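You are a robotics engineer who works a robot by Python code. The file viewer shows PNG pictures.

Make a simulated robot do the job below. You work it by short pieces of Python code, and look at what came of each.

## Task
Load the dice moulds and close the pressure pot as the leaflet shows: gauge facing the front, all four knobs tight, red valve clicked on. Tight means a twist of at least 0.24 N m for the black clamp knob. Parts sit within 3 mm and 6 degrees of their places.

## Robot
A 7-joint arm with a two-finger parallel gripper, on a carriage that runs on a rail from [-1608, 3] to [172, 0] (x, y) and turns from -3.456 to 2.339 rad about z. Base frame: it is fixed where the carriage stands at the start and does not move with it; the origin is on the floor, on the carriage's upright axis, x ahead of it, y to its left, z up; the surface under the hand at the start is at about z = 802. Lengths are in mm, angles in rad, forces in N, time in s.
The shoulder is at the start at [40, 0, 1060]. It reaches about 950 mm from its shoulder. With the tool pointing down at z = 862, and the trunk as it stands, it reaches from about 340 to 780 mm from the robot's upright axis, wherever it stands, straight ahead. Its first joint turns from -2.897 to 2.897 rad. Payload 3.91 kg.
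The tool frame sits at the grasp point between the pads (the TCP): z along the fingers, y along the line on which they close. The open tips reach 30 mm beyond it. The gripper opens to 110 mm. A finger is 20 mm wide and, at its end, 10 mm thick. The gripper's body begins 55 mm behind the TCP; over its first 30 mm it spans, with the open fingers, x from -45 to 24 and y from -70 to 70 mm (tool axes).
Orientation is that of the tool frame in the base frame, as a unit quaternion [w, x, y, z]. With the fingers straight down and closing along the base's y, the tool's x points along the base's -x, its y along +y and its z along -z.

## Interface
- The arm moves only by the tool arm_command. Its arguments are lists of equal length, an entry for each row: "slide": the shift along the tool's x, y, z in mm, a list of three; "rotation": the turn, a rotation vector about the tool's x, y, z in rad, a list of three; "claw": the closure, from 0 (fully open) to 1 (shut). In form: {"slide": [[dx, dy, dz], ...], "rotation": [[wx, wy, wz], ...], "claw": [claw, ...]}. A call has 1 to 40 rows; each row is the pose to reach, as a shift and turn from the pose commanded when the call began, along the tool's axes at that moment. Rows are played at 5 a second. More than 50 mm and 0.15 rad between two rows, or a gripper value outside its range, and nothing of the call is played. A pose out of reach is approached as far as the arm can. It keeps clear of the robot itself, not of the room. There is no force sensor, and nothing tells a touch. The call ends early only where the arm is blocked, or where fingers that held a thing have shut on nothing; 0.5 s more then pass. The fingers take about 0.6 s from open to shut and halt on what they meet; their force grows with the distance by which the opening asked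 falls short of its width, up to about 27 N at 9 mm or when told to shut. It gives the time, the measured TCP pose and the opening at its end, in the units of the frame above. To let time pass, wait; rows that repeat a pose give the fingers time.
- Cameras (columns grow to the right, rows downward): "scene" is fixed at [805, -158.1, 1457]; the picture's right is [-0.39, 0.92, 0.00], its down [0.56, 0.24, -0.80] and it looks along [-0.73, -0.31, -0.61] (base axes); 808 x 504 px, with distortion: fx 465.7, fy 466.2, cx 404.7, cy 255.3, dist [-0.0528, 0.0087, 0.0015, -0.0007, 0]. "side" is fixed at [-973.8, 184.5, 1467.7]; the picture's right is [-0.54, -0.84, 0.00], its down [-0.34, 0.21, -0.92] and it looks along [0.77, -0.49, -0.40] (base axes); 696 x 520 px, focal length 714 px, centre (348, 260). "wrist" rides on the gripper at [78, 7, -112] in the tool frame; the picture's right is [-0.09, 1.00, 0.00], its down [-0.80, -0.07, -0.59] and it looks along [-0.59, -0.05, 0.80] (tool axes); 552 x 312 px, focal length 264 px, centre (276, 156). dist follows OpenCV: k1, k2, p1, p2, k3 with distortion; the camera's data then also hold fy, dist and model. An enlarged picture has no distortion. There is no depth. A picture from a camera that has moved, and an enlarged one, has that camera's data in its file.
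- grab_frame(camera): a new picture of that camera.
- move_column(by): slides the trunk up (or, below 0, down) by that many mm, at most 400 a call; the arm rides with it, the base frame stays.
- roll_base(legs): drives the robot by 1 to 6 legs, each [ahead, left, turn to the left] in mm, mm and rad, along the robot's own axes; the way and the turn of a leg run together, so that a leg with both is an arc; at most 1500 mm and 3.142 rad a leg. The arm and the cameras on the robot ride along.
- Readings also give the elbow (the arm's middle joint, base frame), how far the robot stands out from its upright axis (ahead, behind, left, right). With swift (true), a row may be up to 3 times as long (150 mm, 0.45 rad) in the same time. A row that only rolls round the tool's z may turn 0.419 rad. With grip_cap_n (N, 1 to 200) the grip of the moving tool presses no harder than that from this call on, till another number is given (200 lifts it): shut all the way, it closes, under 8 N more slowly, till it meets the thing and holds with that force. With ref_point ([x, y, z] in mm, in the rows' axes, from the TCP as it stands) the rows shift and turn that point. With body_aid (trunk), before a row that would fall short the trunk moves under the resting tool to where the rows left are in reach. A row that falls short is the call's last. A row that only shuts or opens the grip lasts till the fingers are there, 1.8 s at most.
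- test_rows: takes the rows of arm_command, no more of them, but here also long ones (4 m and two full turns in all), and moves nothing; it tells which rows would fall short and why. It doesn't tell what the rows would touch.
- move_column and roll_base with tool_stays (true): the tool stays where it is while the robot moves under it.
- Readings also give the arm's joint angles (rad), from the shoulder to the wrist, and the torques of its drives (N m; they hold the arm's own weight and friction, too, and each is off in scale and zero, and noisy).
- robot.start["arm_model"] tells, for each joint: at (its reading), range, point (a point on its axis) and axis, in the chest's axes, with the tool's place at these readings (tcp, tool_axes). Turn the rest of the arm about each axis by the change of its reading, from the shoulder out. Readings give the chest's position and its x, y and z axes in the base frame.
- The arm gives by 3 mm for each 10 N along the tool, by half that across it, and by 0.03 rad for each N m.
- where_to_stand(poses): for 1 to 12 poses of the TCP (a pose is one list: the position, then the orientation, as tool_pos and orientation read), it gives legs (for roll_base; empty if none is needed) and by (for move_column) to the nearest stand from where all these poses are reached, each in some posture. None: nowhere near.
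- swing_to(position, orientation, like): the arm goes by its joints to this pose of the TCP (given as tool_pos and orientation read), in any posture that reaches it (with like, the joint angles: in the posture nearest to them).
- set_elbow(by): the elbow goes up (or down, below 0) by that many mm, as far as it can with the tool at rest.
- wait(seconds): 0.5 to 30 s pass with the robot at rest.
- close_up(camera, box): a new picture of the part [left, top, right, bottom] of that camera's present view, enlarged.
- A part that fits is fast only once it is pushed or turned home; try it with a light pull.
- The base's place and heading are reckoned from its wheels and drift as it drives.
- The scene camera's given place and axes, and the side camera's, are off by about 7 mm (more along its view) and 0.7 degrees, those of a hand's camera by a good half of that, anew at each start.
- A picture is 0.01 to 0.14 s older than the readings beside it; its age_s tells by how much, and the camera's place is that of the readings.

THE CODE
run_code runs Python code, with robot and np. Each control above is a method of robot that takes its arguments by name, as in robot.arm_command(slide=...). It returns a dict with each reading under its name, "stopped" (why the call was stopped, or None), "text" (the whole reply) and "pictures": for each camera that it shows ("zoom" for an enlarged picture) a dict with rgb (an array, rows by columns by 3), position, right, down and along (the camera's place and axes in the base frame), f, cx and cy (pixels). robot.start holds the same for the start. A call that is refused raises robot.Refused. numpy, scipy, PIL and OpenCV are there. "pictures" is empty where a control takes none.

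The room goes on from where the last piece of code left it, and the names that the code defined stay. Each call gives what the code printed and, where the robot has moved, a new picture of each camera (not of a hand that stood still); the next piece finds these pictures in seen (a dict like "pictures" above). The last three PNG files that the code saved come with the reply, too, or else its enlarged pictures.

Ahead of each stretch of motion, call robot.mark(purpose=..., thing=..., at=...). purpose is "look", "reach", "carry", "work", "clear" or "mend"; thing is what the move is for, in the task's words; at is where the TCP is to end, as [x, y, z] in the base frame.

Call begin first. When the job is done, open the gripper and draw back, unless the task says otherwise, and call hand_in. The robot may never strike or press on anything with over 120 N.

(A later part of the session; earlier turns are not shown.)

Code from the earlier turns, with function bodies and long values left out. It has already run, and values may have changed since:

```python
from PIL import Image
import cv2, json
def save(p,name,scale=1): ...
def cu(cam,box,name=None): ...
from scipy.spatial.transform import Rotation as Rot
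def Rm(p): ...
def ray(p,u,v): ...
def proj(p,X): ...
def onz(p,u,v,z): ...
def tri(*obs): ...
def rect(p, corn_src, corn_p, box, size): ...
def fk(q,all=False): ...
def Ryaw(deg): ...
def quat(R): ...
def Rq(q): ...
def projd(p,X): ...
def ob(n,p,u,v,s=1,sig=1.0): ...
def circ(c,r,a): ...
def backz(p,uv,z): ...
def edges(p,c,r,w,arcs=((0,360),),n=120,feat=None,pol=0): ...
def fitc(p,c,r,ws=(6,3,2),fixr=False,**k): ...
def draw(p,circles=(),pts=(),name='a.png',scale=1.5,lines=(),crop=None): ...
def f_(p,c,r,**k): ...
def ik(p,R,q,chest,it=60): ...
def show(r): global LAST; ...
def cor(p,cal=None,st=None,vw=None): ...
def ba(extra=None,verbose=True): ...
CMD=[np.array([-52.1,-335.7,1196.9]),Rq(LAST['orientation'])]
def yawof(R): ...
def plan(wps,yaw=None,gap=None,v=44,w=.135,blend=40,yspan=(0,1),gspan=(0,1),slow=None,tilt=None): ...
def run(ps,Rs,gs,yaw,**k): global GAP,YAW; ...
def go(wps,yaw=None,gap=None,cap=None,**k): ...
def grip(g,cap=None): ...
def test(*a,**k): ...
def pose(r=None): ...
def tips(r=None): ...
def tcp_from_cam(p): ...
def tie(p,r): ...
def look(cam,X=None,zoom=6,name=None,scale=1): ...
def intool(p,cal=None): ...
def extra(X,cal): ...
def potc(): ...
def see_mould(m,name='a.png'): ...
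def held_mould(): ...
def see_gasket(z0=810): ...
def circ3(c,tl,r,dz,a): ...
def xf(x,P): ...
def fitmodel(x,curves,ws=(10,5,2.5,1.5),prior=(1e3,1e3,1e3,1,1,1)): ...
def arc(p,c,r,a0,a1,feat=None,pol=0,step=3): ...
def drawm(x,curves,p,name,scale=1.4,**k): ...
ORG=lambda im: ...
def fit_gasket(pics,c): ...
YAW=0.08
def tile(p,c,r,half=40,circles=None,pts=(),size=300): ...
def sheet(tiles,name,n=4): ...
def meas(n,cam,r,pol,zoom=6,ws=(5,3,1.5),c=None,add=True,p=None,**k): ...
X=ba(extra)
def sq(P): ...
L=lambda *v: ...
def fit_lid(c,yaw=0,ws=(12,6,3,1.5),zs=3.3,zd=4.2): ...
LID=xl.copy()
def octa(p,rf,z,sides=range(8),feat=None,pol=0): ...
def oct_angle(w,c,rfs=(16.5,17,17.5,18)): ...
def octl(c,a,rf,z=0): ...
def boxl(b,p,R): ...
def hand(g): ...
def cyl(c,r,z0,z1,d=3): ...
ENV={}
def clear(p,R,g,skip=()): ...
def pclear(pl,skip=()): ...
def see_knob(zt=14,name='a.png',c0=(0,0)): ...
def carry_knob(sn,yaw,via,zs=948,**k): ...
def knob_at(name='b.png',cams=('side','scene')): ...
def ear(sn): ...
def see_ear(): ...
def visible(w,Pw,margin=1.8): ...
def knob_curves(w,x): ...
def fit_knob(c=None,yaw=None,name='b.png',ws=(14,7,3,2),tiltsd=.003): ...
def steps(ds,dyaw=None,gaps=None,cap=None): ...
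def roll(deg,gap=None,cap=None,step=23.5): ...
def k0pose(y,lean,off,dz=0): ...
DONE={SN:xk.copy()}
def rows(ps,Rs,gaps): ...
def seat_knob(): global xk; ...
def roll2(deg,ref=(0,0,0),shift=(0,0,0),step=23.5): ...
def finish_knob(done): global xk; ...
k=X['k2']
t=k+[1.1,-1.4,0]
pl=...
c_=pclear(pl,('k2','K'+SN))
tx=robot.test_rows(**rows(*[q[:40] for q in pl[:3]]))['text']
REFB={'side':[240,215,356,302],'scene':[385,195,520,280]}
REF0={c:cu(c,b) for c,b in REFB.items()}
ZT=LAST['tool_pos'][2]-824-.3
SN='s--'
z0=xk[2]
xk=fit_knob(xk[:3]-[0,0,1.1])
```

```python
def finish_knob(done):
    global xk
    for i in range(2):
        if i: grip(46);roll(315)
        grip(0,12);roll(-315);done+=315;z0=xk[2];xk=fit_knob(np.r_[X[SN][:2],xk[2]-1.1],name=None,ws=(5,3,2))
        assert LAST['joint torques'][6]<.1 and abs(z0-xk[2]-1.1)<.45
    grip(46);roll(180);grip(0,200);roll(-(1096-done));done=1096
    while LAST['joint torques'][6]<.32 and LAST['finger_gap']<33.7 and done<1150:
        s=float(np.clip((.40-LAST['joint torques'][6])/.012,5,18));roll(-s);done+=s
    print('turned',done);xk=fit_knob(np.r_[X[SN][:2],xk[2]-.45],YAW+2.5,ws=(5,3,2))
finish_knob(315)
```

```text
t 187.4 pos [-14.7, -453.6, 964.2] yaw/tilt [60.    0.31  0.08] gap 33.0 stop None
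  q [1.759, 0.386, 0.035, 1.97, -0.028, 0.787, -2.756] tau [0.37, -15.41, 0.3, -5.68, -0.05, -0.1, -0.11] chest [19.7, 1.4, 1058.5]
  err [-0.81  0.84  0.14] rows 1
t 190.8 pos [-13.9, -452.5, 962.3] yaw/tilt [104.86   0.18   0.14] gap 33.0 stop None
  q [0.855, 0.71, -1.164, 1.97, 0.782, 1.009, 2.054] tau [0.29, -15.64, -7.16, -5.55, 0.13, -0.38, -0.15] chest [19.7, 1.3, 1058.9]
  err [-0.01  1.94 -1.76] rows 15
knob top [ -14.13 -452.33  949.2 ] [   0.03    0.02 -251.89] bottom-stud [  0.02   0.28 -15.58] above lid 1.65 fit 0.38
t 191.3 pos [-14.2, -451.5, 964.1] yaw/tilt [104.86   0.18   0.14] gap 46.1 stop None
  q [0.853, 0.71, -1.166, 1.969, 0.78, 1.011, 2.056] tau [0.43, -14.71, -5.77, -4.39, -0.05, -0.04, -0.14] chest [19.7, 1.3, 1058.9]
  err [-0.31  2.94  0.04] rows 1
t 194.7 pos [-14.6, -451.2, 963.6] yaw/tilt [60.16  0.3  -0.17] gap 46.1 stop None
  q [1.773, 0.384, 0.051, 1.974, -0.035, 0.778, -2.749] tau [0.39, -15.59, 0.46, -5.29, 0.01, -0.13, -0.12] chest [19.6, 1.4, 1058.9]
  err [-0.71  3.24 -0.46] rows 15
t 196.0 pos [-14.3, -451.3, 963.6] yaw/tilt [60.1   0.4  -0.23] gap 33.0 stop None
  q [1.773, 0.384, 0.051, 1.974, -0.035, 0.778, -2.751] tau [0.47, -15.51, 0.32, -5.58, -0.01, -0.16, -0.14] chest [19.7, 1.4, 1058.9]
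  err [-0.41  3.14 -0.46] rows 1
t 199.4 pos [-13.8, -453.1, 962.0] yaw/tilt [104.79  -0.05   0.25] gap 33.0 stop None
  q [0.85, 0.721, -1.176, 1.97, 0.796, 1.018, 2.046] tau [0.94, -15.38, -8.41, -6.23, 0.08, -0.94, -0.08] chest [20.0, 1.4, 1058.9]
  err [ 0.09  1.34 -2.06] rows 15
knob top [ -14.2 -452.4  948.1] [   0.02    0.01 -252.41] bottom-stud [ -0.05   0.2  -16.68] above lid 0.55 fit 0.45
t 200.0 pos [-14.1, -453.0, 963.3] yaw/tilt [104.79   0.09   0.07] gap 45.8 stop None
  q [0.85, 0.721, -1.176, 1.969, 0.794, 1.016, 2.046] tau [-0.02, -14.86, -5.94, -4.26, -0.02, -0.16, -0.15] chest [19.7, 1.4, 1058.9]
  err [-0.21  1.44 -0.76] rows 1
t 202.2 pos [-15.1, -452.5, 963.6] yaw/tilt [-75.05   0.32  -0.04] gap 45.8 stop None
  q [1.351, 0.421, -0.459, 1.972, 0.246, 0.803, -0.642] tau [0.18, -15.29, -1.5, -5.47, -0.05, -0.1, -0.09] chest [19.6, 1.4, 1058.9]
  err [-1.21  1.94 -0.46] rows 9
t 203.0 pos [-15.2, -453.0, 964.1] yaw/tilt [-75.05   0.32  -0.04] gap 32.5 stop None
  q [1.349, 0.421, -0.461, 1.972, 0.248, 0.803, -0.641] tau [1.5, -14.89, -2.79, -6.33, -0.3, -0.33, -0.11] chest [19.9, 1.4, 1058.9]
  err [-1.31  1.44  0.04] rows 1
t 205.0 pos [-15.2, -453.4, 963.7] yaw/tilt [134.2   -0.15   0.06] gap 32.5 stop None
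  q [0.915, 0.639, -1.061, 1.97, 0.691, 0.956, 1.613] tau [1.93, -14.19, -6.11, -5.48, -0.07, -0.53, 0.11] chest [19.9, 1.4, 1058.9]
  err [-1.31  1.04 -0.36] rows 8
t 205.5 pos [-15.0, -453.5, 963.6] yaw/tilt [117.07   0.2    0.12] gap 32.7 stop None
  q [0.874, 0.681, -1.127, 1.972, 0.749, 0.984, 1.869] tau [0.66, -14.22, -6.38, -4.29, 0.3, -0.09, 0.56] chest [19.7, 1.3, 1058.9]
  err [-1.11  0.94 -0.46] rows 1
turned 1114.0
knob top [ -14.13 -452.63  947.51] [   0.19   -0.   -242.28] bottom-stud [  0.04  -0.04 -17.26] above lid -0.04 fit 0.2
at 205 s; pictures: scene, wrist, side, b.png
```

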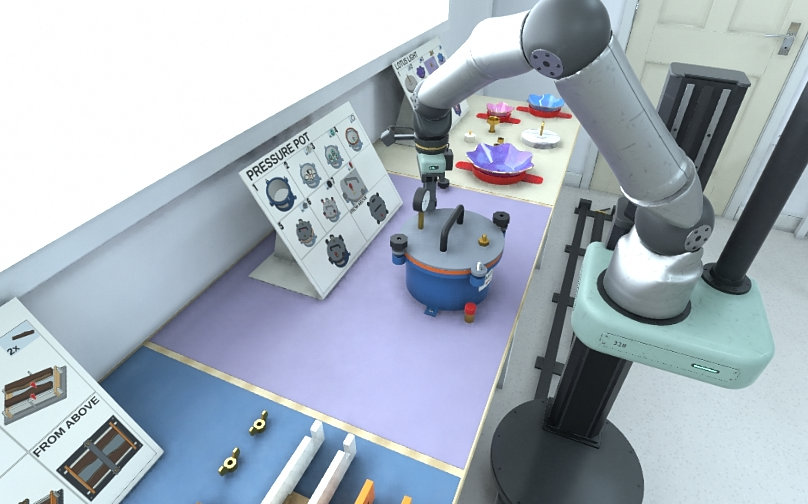

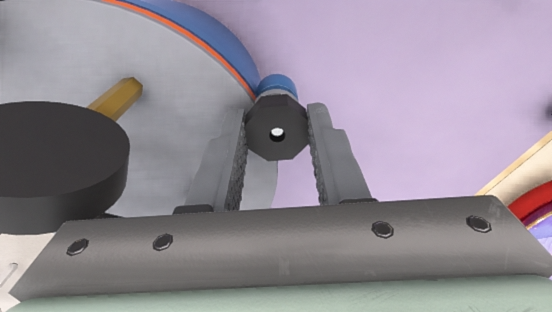

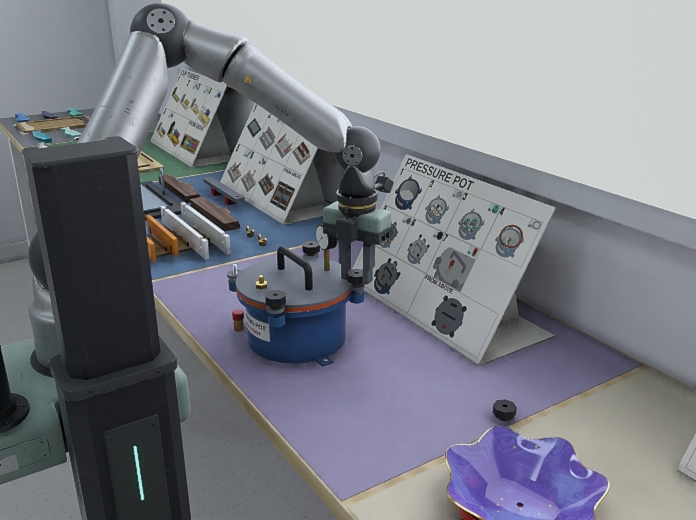

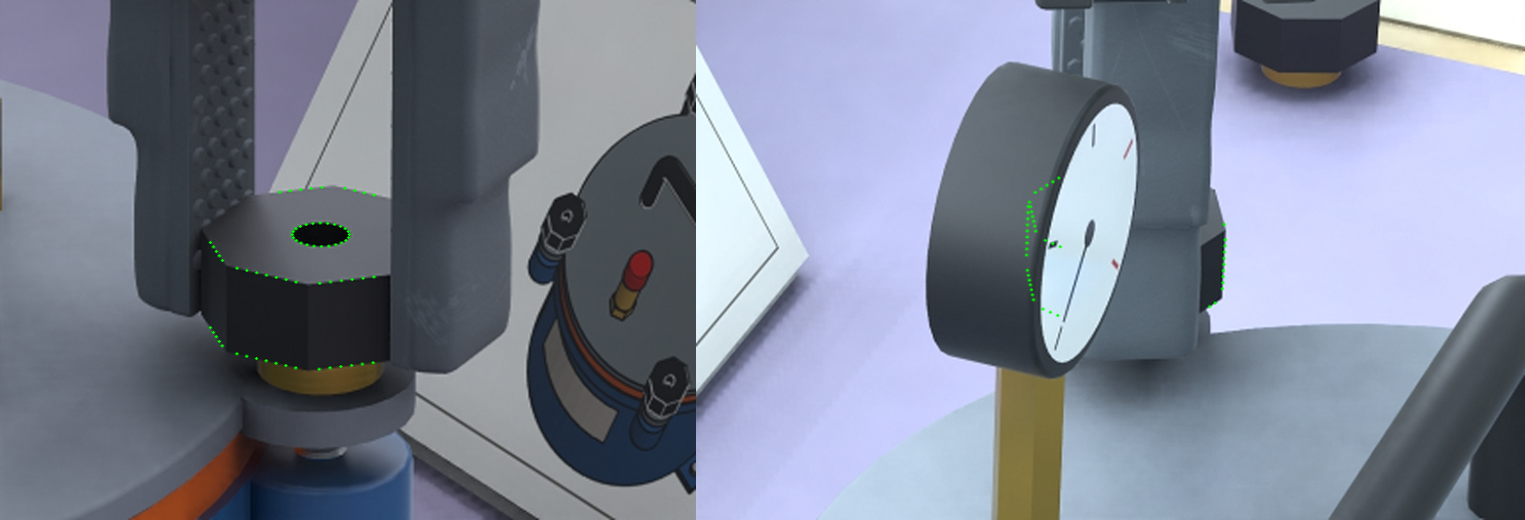

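```python
robot.mark(purpose='clear',thing='clamp knob',at=[X[SN][0],X[SN][1],1005])
grip(46);xk=fit_knob(xk[:3],np.degrees(xk[5]),name=None,ws=(4,2));DONE[SN]=xk.copy();ENV['K'+SN]=cyl(X[SN],18,933,947.5)
k=X['k3'];t=k+[1.3,-1.4,0]
pl=plan([(CMD[0][0],CMD[0][1],1015),(t[0],t[1],950),(t[0],t[1],838.5)],-111.5,46,yspan=(.06,.85),gspan=(.2,.6),blend=30,w=.147)
c_=pclear(pl,('k3','K'+SN));print(len(pl[0]),c_,pclear(pl,('k3',)));assert c_[0]>6 and pclear(pl,('k3',))[0]>2.5
tx=robot.test_rows(**rows(*[q[:40] for q in pl[:3]]))['text'];print(tx);assert 'every' in tx
robot.mark(purpose='reach',thing='clamp knob',at=[k[0],k[1],838])
run(*pl)
p,kc,ka=see_knob(LAST['tool_pos'][2]-824)
REF1={c:cu(c,b) for c,b in REFB.items()}
def shifts(A,B):
    F={'nipple':(0,66,12),'foot+':(52,0,5),'foot-':(-52,0,5),'gaugefoot':(0,-68,4),'dial':(0,-59,67)}
    for c in A:
        A[c]['cam']=c;w=cor(A[c]);o={}
        for n,v in list(F.items())+[('lug',None)]:
            P=xf(LID,np.array([v],float))[0] if v else X['s++' if c=='scene' else 's--']-[0,0,42]
            u=proj(w,P).astype(int);h=34
            if not(h<=u[0]<A[c]['rgb'].shape[1]-h and h<=u[1]<A[c]['rgb'].shape[0]-h): continue
            a,b=[cv2.cvtColor(np.ascontiguousarray(Z[c]['rgb'][u[1]-h:u[1]+h,u[0]-h:u[0]+h]).astype(np.uint8),cv2.COLOR_RGB2GRAY).astype(np.float32) for Z in (A,B)]
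            try:
                cc,M=cv2.findTransformECC(a,b,np.eye(2,3,dtype=np.float32),cv2.MOTION_TRANSLATION);o[n]=(np.round(M[:,2]*np.linalg.norm(P-w['position'])/w['f'],3).tolist(),round(cc,3))
            except Exception: pass
        print(c,o)
shifts(REF0,REF1)
```

```text
t 206.0 pos [-14.9, -453.5, 963.6] yaw/tilt [116.15   0.1    0.06] gap 46.7 stop None
  q [0.873, 0.684, -1.131, 1.972, 0.75, 0.986, 1.883] tau [-0.17, -13.76, -5.98, -4.51, 0.05, -0.02, -0.08] chest [19.8, 1.3, 1058.9]
  err [-1.01  0.94 -0.46] rows 1
knob top [ -14.51 -452.35  947.73] [   0.28   -0.03 -242.05] bottom-stud [ -0.33   0.23 -17.05] above lid 0.18 fit 0.21000000000000002
22 (11.4, 'pot', 8, 0) (4.5, 'Ks--', 8, 0)
every row is in reach
t 210.9 pos [-325.7, -520.8, 838.4] yaw/tilt [-111.6     0.13    0.19] gap 46.7 stop None
  q [1.962, 1.045, -0.443, 1.229, 0.463, 0.965, -0.525] tau [0.58, -24.65, -3.31, -5.99, 0.02, -0.11, -0.07] chest [19.7, 1.4, 1058.9]
  err [-0.66  2.08 -0.1 ] rows 22
knob in tool (array([ 0.46, -0.68, 14.4 ]), 4.208393977935003, 0.008467191386340556, 48) (np.float64(4.604100606759305), np.float64(0.0), np.float64(16.500000000000007))
side {'nipple': ([-0.002, -0.017], 0.999), 'foot+': ([-0.006, -0.001], 1.0), 'foot-': ([-0.009, -0.001], 1.0), 'gaugefoot': ([0.004, -0.108], 0.999), 'dial': ([0.003, 0.006], 0.999)}
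scene {'nipple': ([0.03, 0.009], 0.981), 'foot+': ([-0.001, 0.023], 0.999), 'foot-': ([0.008, 0.004], 0.999), 'gaugefoot': ([-0.024, 0.046], 0.994), 'dial': ([-0.073, -0.362], 0.751)}
at 211 s; pictures: scene, wrist, side, a.png
```

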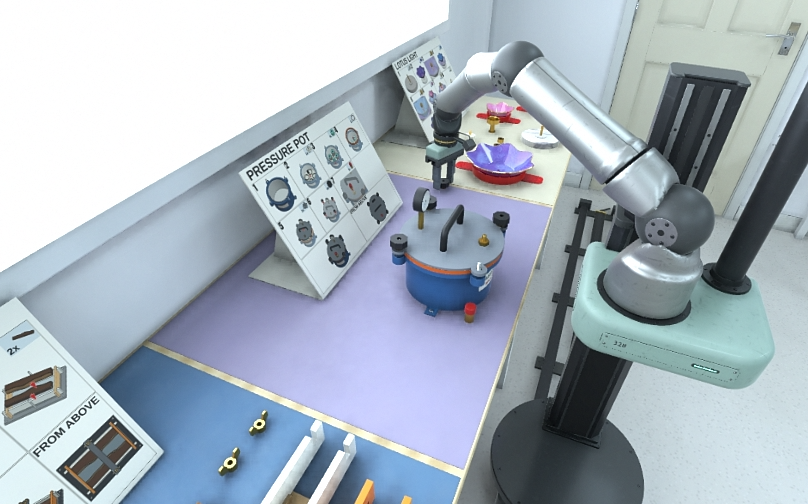

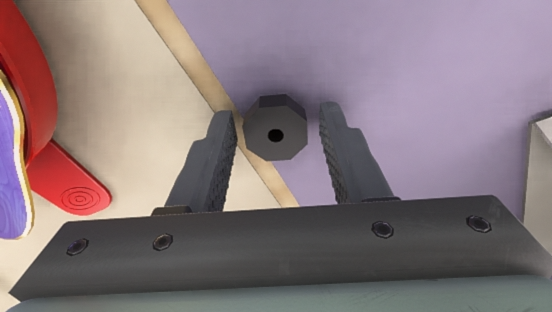

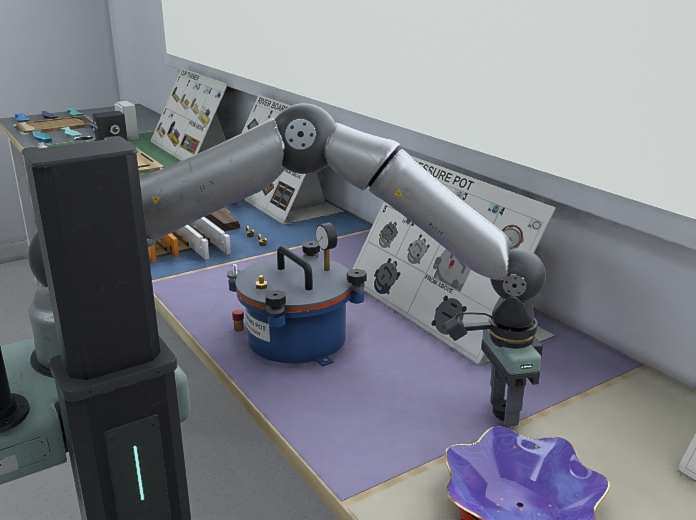

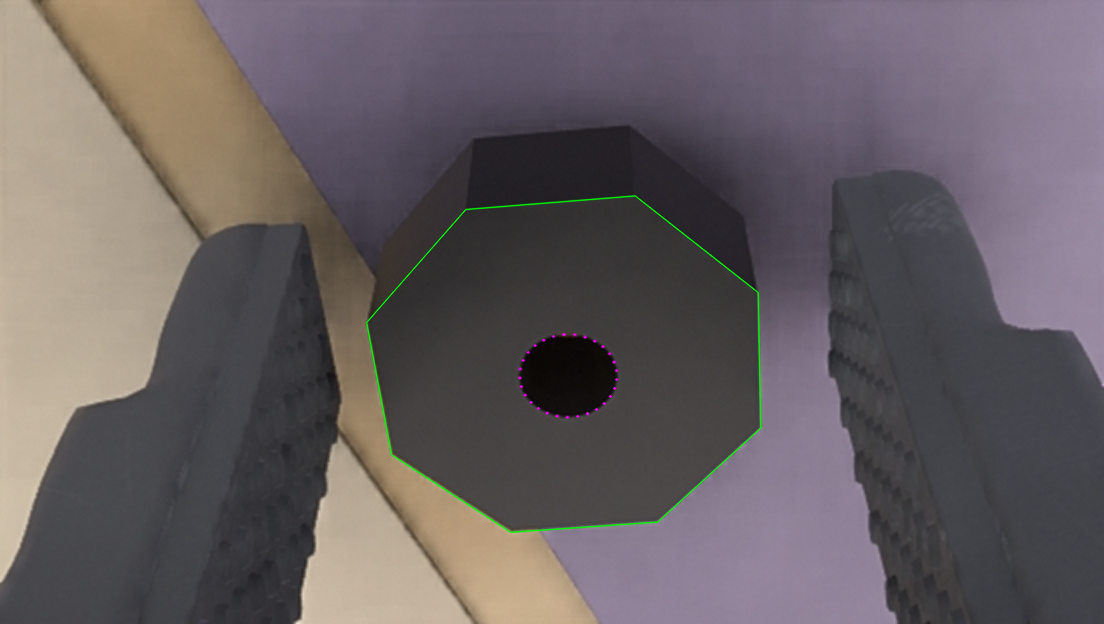

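```python
grip(0,12);ZT=LAST['tool_pos'][2]-824+.6;ENV.pop('k3')
p,kc,ka=see_knob(ZT)
SN='s++'
carry_knob(SN,80,[(CMD[0][0],CMD[0][1],935),(-100,-385,1035),(80,-305,1035)],yspan=(.08,.92),w=.147)
xk=fit_knob(yaw=YAW)
```

```text
t 212.0 pos [-327.3, -521.2, 837.8] yaw/tilt [-111.6     0.16    0.03] gap 33.0 stop None
  q [1.963, 1.044, -0.443, 1.23, 0.464, 0.963, -0.527] tau [0.47, -25.41, -3.39, -5.45, -0.02, -0.1, -0.14] chest [19.7, 1.3, 1058.9]
  err [-2.26  1.68 -0.7 ] rows 1
knob in tool (array([-0.37,  0.03, 14.4 ]), 4.2261875306043075, 0.005570470460035448, 48) (np.float64(3.9508576138061806), np.float64(44.5), np.float64(16.500000000000007))
(12.4, 'pot', 8, 28)
t 218.2 pos [147.5, -291.2, 984.1] yaw/tilt [79.7  0.  -0. ] gap 33.0 stop None
  q [1.435, 0.01, 0.157, 2.423, -0.005, 0.71, -2.667] tau [0.05, -7.68, 0.09, -5.01, -0.07, -0.11, -0.09] chest [19.7, 1.3, 1058.9]
  err [-0.38  1.76 -1.3 ] rows 29
knob top [ 147.42 -290.66  969.61] [ 0.01  0.01 80.11] bottom-stud [0.29 1.13 5.16] above lid 22.34 fit 0.24
at 218 s; pictures: scene, wrist, side, a.png, b.png
```

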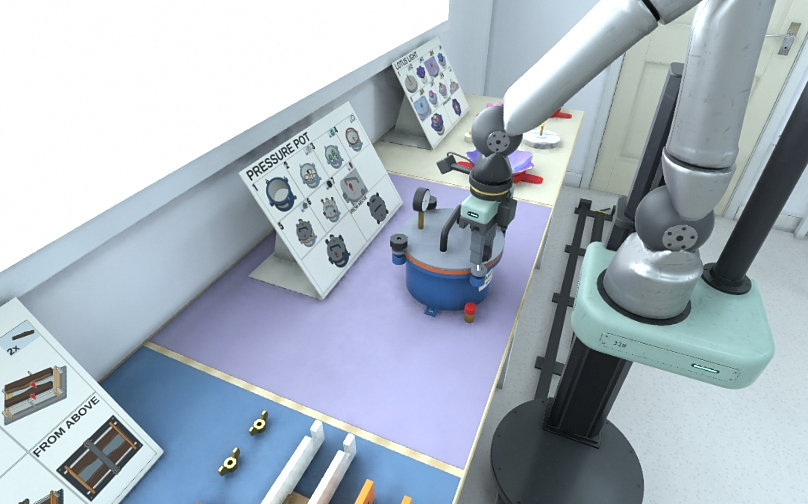

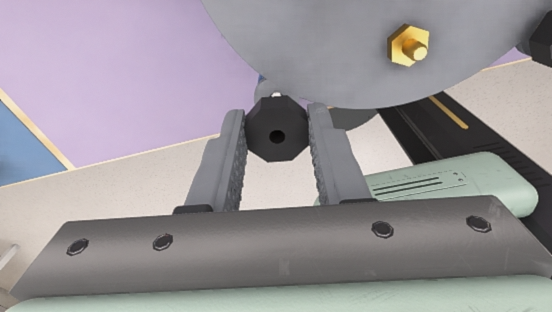

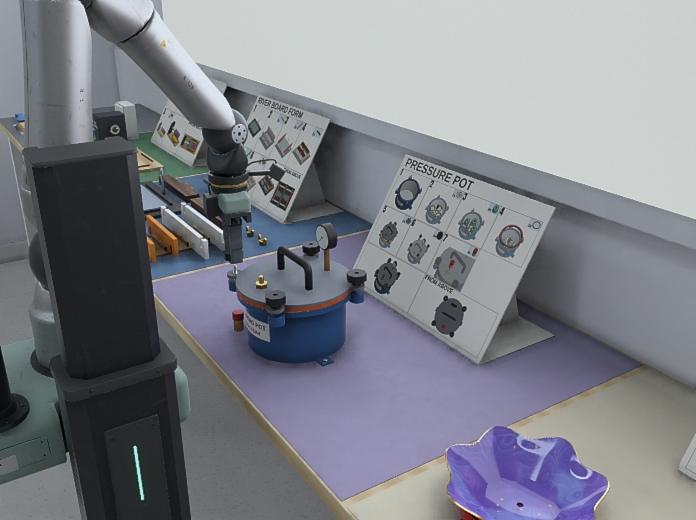

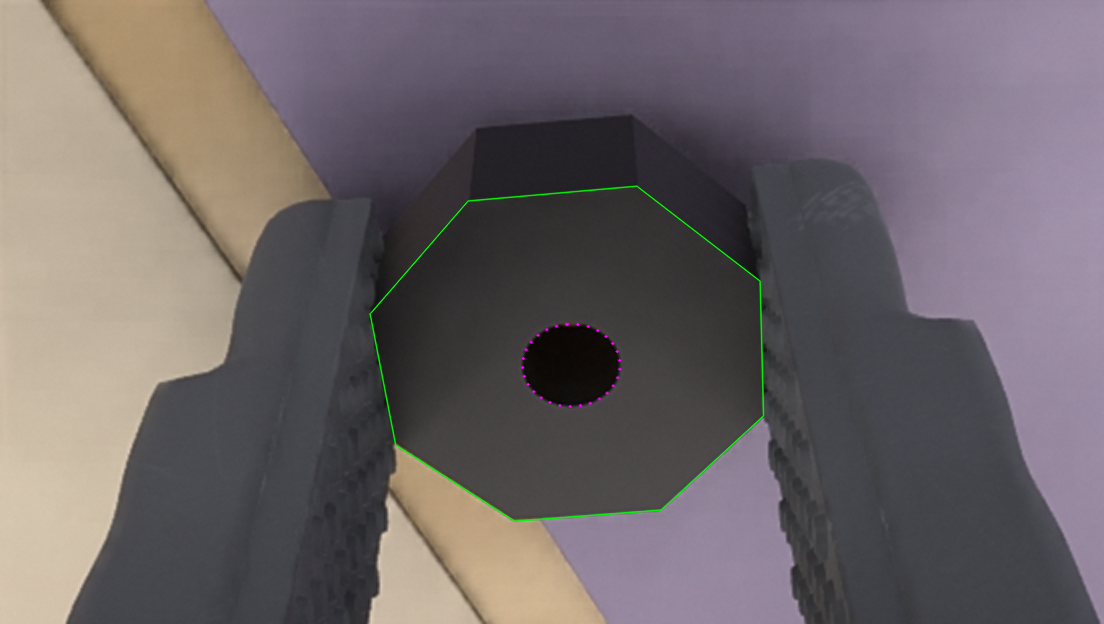

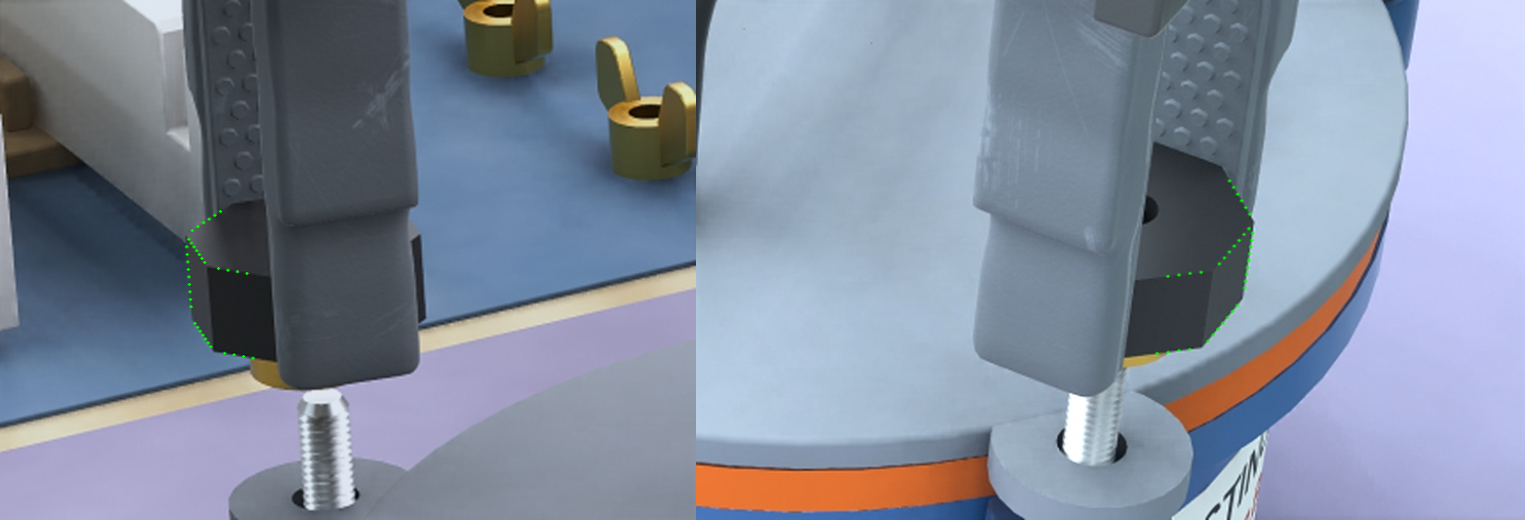

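```python
seat_knob();assert abs(xk[2]-22-ear(SN)[2]-3.75)<.4
robot.mark(purpose='work',thing='clamp knob',at=[X[SN][0],X[SN][1],963])
z0=xk[2];roll2(-315,shift=(0,0,-.7));xk=fit_knob(xk[:3]-[0,0,1.1]);assert abs(z0-xk[2]-1.1)<.4
grip(46);roll2(315)
p,kc_,ka=see_knob(LAST['tool_pos'][2]-xk[2])
```

```text
t 219.8 pos [145.7, -292.6, 966.0] yaw/tilt [79.7  0.  -0. ] gap 33.0 stop None
  q [1.429, 0.058, 0.152, 2.44, -0.016, 0.646, -2.658] tau [-0.1, -5.37, 0.26, -3.42, -0.14, -0.28, -0.06] chest [19.7, 1.5, 1059.0]
  err [-1.89  1.5   1.19] rows 7
knob top [ 147.06 -291.77  951.01] [-0.   -0.03 79.94] bottom-stud [ -0.05   0.03 -13.45] above lid 3.73 fit 0.21
t 223.2 pos [146.4, -292.0, 964.9] yaw/tilt [124.97   0.1    0.31] gap 33.0 stop None
  q [1.154, 0.066, -0.129, 2.44, 0.014, 0.642, 2.805] tau [0.65, -5.89, -1.07, -4.75, -0.38, -0.54, -0.12] chest [20.6, 1.0, 1060.1]
  err [-1.19  2.1   0.79] rows 15
knob top [ 147.03 -291.75  949.94] [   0.32   -0.   -234.25] bottom-stud [ -0.04   0.02 -14.52] above lid 2.67 fit 0.165
t 223.7 pos [146.2, -293.6, 961.6] yaw/tilt [125.07   0.56   0.16] gap 45.9 stop None
  q [1.15, 0.072, -0.129, 2.44, 0.002, 0.635, 2.819] tau [0.19, -8.71, 0.14, -4.5, -0.1, -0.17, -0.06] chest [20.5, 0.7, 1060.0]
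  err [-1.39  0.5  -2.51] rows 1
t 227.1 pos [146.2, -293.1, 962.1] yaw/tilt [80.18  0.28 -0.38] gap 45.9 stop None
  q [1.477, 0.066, 0.204, 2.447, -0.031, 0.628, -2.648] tau [0.56, -8.52, 0.11, -4.48, 0.05, -0.16, -0.07] chest [20.5, 0.7, 1060.0]
  err [-1.39  1.   -2.01] rows 15
knob in tool (array([-0.69,  0.06, 12.16]), 4.255124182402876, 0.003531392808514333, 48) (np.float64(5.889843655479443), np.float64(44.5), np.float64(16.500000000000007))
at 227 s; pictures: scene, wrist, side, b.png, a.png
```

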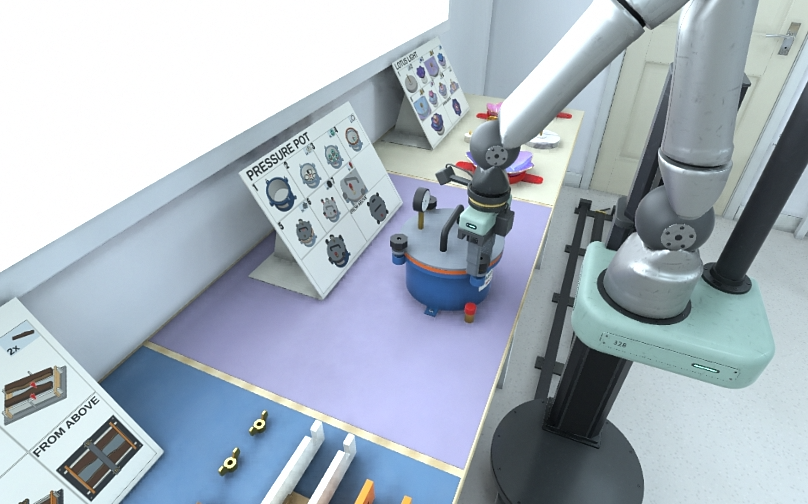

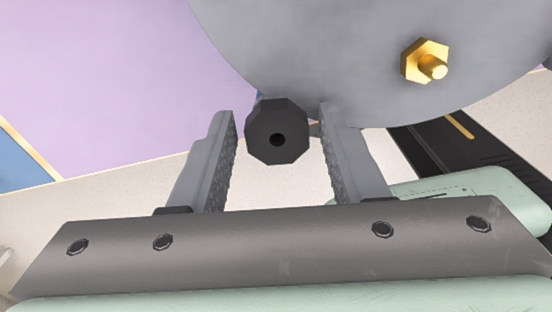

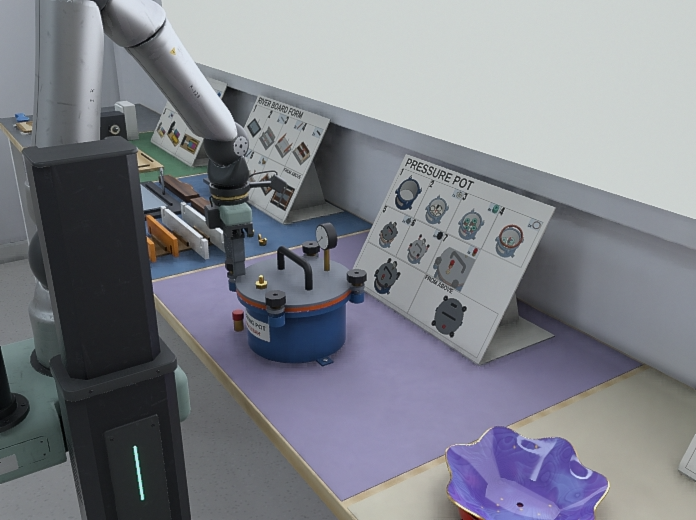

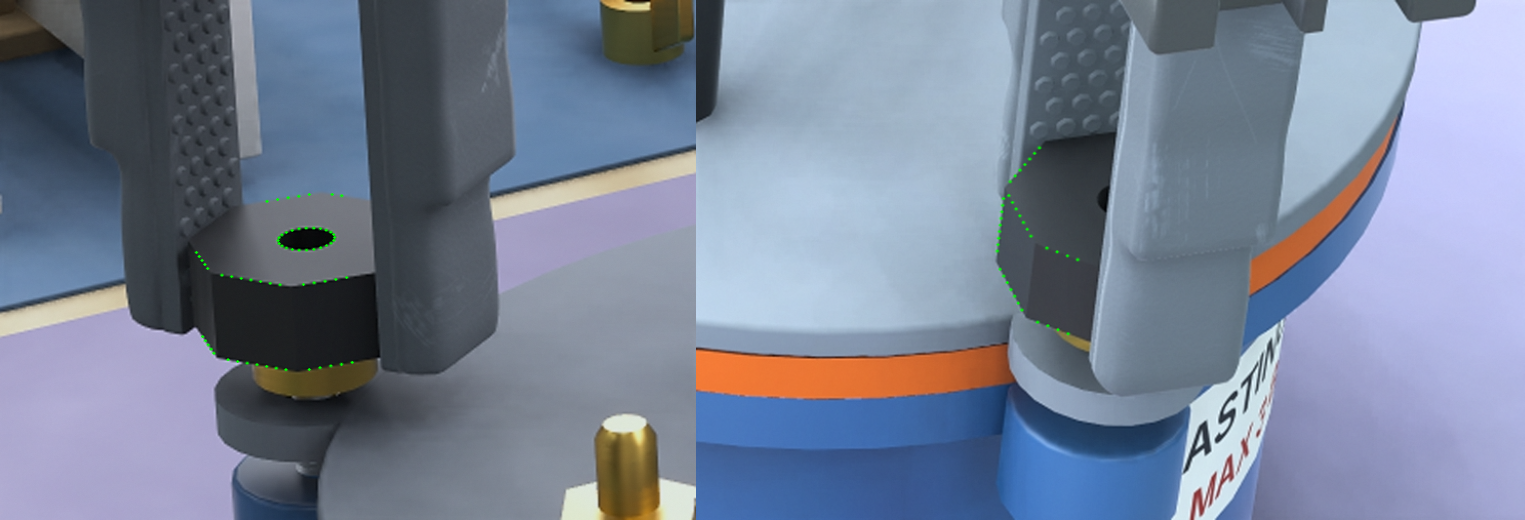

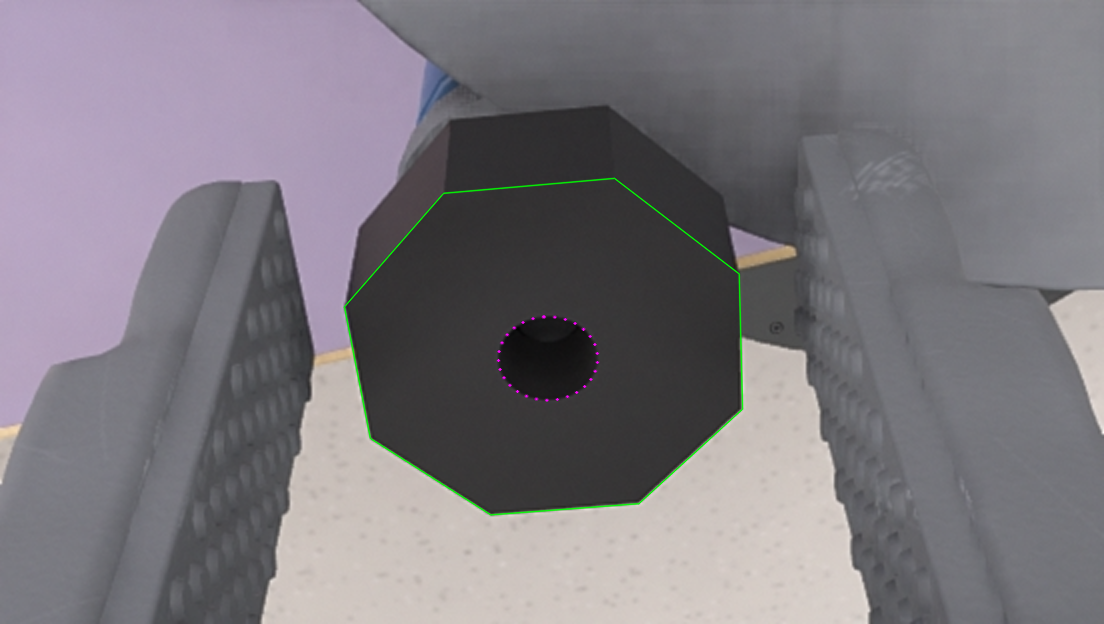

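```python
def finish_knob(done):
    global xk
    for i in range(2):
        if i: grip(46);roll(315)
        grip(0,12);roll(-315);done+=315;z0=xk[2];xk=fit_knob(np.r_[X[SN][:2],xk[2]-1.1],name=None,ws=(5,3,2))
        assert LAST['joint torques'][6]<.1 and abs(z0-xk[2]-1.1)<.45
    grip(46);roll(180);grip(0,200);roll(-(1098-done));done=1098
    while LAST['joint torques'][6]<.32 and LAST['finger_gap']<33.7 and done<1150:
        s=float(np.clip((.42-LAST['joint torques'][6])/.024,4,16));roll(-s);done+=s
    print('turned',done);xk=fit_knob(np.r_[X[SN][:2],xk[2]-.45],YAW+2,ws=(5,3,2))
finish_knob(315)
```

```text
t 228.2 pos [146.3, -293.2, 962.1] yaw/tilt [79.7   0.26 -0.22] gap 32.9 stop None
  q [1.475, 0.066, 0.202, 2.445, -0.031, 0.628, -2.641] tau [-0.07, -7.58, 0.22, -4.94, -0.14, 0.04, -0.05] chest [20.5, 0.6, 1060.0]
  err [-1.29  0.9  -2.01] rows 1
t 231.9 pos [148.7, -293.5, 963.8] yaw/tilt [124.56   0.2    0.11] gap 32.9 stop None
  q [1.171, 0.068, -0.108, 2.443, 0.007, 0.632, 2.82] tau [1.16, -9.08, -1.27, -5.72, -0.5, -0.08, -0.08] chest [21.0, 0.9, 1058.7]
  err [ 1.11  0.6  -0.31] rows 15
knob top [ 147.06 -291.74  948.85] [   0.32   -0.01 -234.74] bottom-stud [ -0.01   0.03 -15.6 ] above lid 1.58 fit 0.22
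t 232.4 pos [147.0, -292.3, 962.6] yaw/tilt [124.72   0.3    0.16] gap 45.9 stop None
  q [1.171, 0.066, -0.11, 2.442, 0.005, 0.637, 2.819] tau [-0.09, -8.34, 0.15, -5.04, -0.12, -0.05, -0.07] chest [20.7, 0.9, 1058.7]
  err [-0.59  1.8  -1.51] rows 1
t 235.8 pos [147.3, -292.3, 962.1] yaw/tilt [80.02  0.26 -0.22] gap 45.9 stop None
  q [1.482, 0.066, 0.209, 2.445, -0.035, 0.628, -2.641] tau [-0.3, -8.62, 0.22, -4.53, 0.04, -0.14, -0.09] chest [20.7, 0.8, 1059.1]
  err [-0.29  1.8  -2.01] rows 15
t 236.8 pos [147.0, -291.8, 962.2] yaw/tilt [79.77  0.32  0.03] gap 32.8 stop None
  q [1.478, 0.07, 0.208, 2.443, -0.035, 0.635, -2.635] tau [-0.04, -7.78, 0.37, -6.24, -0.01, -0.7, -0.02] chest [20.6, 1.0, 1059.1]
  err [-0.59  2.3  -1.91] rows 1
t 240.2 pos [148.4, -292.1, 963.0] yaw/tilt [124.82   0.45   0.37] gap 32.8 stop None
  q [1.162, 0.07, -0.119, 2.442, 0.007, 0.635, 2.817] tau [0.94, -9.6, -0.95, -6.73, -0.37, -0.72, -0.06] chest [20.9, 1.0, 1058.7]
  err [ 0.81  2.   -1.11] rows 15
knob top [ 147.03 -291.77  947.75] [   0.12   -0.01 -234.46] bottom-stud [ -0.07   0.02 -16.71] above lid 0.47 fit 0.075
t 240.8 pos [146.5, -294.0, 963.5] yaw/tilt [124.56   0.35   0.31] gap 45.9 stop None
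  q [1.164, 0.07, -0.12, 2.438, 0.009, 0.641, 2.817] tau [-0.03, -8.76, 0.3, -4.51, -0.11, -0.16, -0.05] chest [20.7, 0.9, 1058.7]
  err [-1.09  0.1  -0.61] rows 1
t 243.0 pos [147.0, -292.0, 962.7] yaw/tilt [-54.87   0.15   0.21] gap 45.9 stop None
  q [1.253, 0.066, -0.026, 2.443, -0.002, 0.635, -0.319] tau [0.1, -8.28, 0.35, -4.76, -0.11, 0.01, -0.07] chest [20.7, 1.0, 1058.7]
  err [-0.59  2.1  -1.41] rows 9
t 243.8 pos [147.3, -291.9, 962.6] yaw/tilt [-55.18   0.2    0.11] gap 32.2 stop None
  q [1.251, 0.066, -0.028, 2.443, -0.002, 0.635, -0.318] tau [1.32, -8.17, -0.93, -4.88, -0.42, -0.1, -0.15] chest [21.0, 0.9, 1058.7]
  err [-0.29  2.2  -1.51] rows 1
t 245.9 pos [146.3, -291.7, 962.0] yaw/tilt [152.12   0.17   0.28] gap 32.2 stop None
  q [1.203, 0.068, -0.079, 2.445, 0.005, 0.635, 2.34] tau [0.66, -9.93, 0.14, -7.55, 0.48, -1.07, 0.0] chest [20.7, 1.1, 1058.9]
  err [-1.29  2.4  -2.11] rows 8
t 246.4 pos [146.7, -291.8, 962.0] yaw/tilt [137.04   0.24   0.34] gap 32.6 stop None
  q [1.18, 0.07, -0.101, 2.443, 0.009, 0.639, 2.599] tau [0.31, -9.49, -0.54, -7.46, 0.61, -0.92, 0.6] chest [20.6, 1.0, 1058.9]
  err [-0.89  2.3  -2.11] rows 1
turned 1114.0
knob top [ 147.05 -291.77  947.24] [   0.12   -0.   -221.1 ] bottom-stud [ -0.05   0.02 -17.21] above lid -0.03 fit 0.23
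at 246 s; pictures: scene, wrist, side, b.png
```

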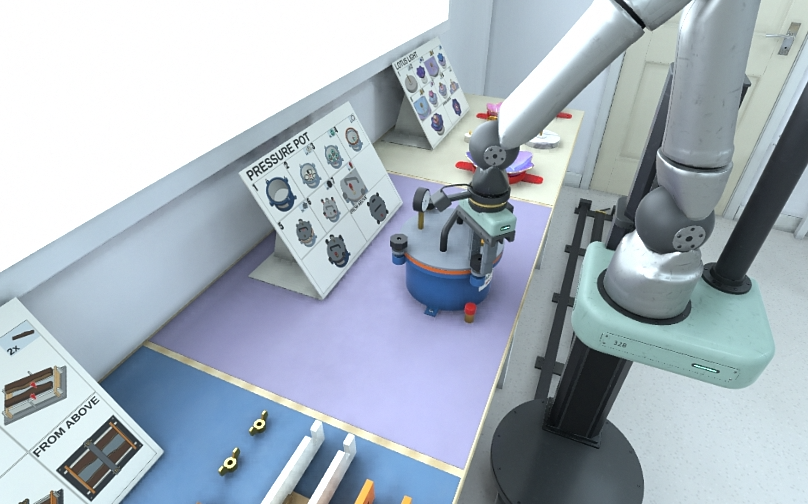

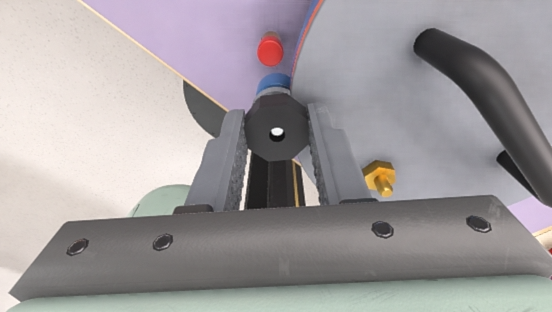

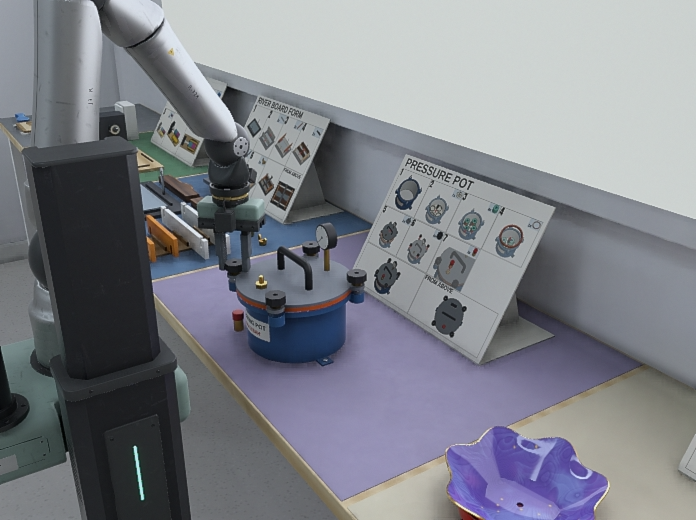

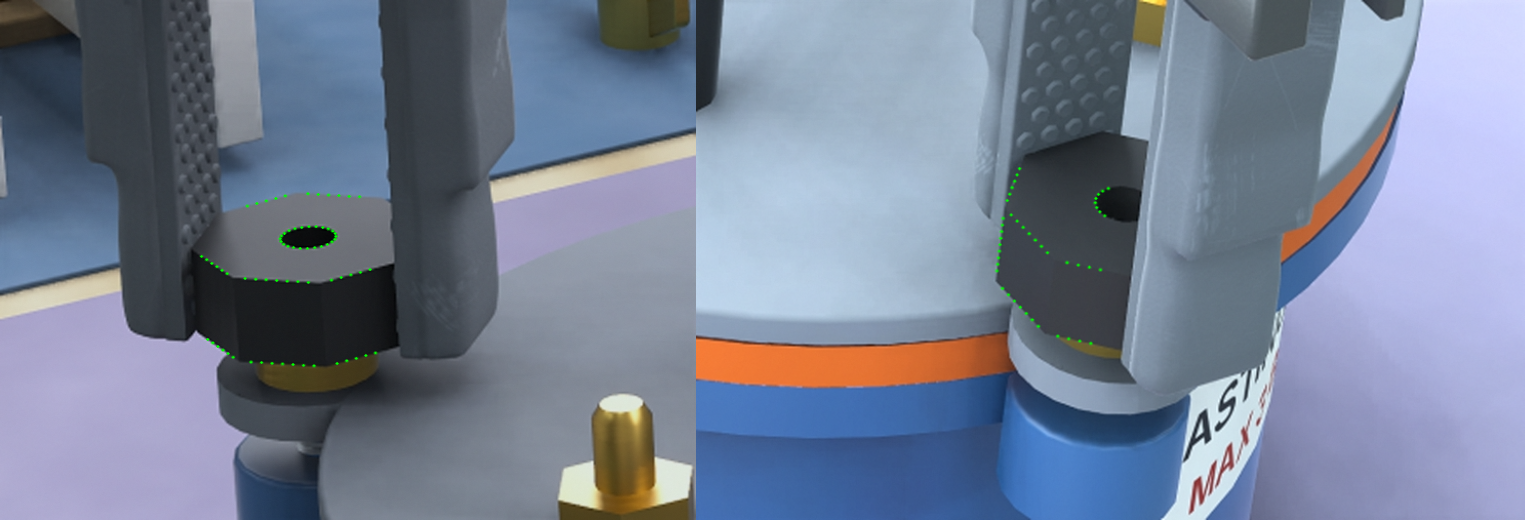

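```python
robot.mark(purpose='clear',thing='clamp knob',at=[X[SN][0],X[SN][1],1005])
grip(46);xk=fit_knob(xk[:3],np.degrees(xk[5]),name=None,ws=(4,2));DONE[SN]=xk.copy();ENV['K'+SN]=np.r_[cyl(X[SN],18,933,947.5),cyl(X[SN],9,946,947.5)]
V=X['vt'].copy();NP=xf(LID,np.array([[-.1,65.9,21.4]]))[0];print(V,NP)
def two(c,zoom,name,**k):
    tl=[]
    for cam in ('side','scene'):
        w=cor(look(cam,c,zoom));tl.append(cv2.resize(draw(w,name=None,scale=1,**k),None,fx=520/w['rgb'].shape[0],fy=520/w['rgb'].shape[0]))
    Image.fromarray(np.hstack(tl)).save(name)
two(V-[0,0,18],14,'a.png',circles=[(V-[0,0,2],11.1),(V-[0,0,16],11.1),(V-[0,0,38],9.6)],pts=[V])
two(NP-[0,0,10],16,'b.png',circles=[(NP,2.9),(NP-[0,0,13.2],4.1),(NP-[0,0,21.4],10)])
def vpose(yaw,lean,g,d=20):
    R=Ryaw(yaw)@Rot.from_euler('y',lean,degrees=True).as_matrix();return np.asarray(g)-R[:,2]*d,R
G=V-[0,0,8]
for yaw in (-200,-190,-180,-170,-160):
    print(yaw,[(l,clear(*vpose(yaw,l,G),44,('valve',))) for l in (-30,-35,-40,-45)])
print(vpose(-180,-40,G))
```

```text
t 247.1 pos [147.7, -293.2, 963.3] yaw/tilt [136.06   0.    -0.  ] gap 45.6 stop None
  q [1.18, 0.066, -0.105, 2.443, 0.01, 0.632, 2.616] tau [0.65, -7.58, -0.15, -4.98, -0.01, 0.0, -0.14] chest [20.7, 0.8, 1059.0]
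  err [ 0.11  0.9  -0.81] rows 1
knob top [ 147.02 -291.77  947.25] [   0.21   -0.18 -221.07] bottom-stud [ -0.07  -0.02 -17.21] above lid -0.02 fit 0.235
[ 158.52 -295.92  840.06] [  66.72 -305.44  946.7 ]
-200 [(-30, (0.0, 'pot', 0)), (-35, (0.0, 'pot', 0)), (-40, (0.0, 'pot', 0)), (-45, (0.0, 'pot', 6))]
-190 [(-30, (0.0, 'pot', 0)), (-35, (0.0, 'pot', 6)), (-40, (0.0, 'pot', 6)), (-45, (0.0, 'pot', 6))]
-180 [(-30, (0.0, 'pot', 1)), (-35, (0.0, 'pot', 6)), (-40, (0.0, 'pot', 6)), (-45, (0.4, 'pot', 6))]
-170 [(-30, (0.0, 'pot', 1)), (-35, (1.6, 'pot', 6)), (-40, (2.3, 'pot', 6)), (-45, (2.9, 'pot', 6))]
-160 [(-30, (0.0, 'pot', 1)), (-35, (2.4, 'pot', 1)), (-40, (6.4, 'pot', 6)), (-45, (6.8, 'pot', 6))]
(array([ 171.37, -295.92,  847.38]), array([[ 0.77,  0.  , -0.64],
       [ 0.  , -1.  , -0.  ],
       [-0.64,  0.  , -0.77]]))
at 247 s; pictures: scene, wrist, side, a.png, b.png
```

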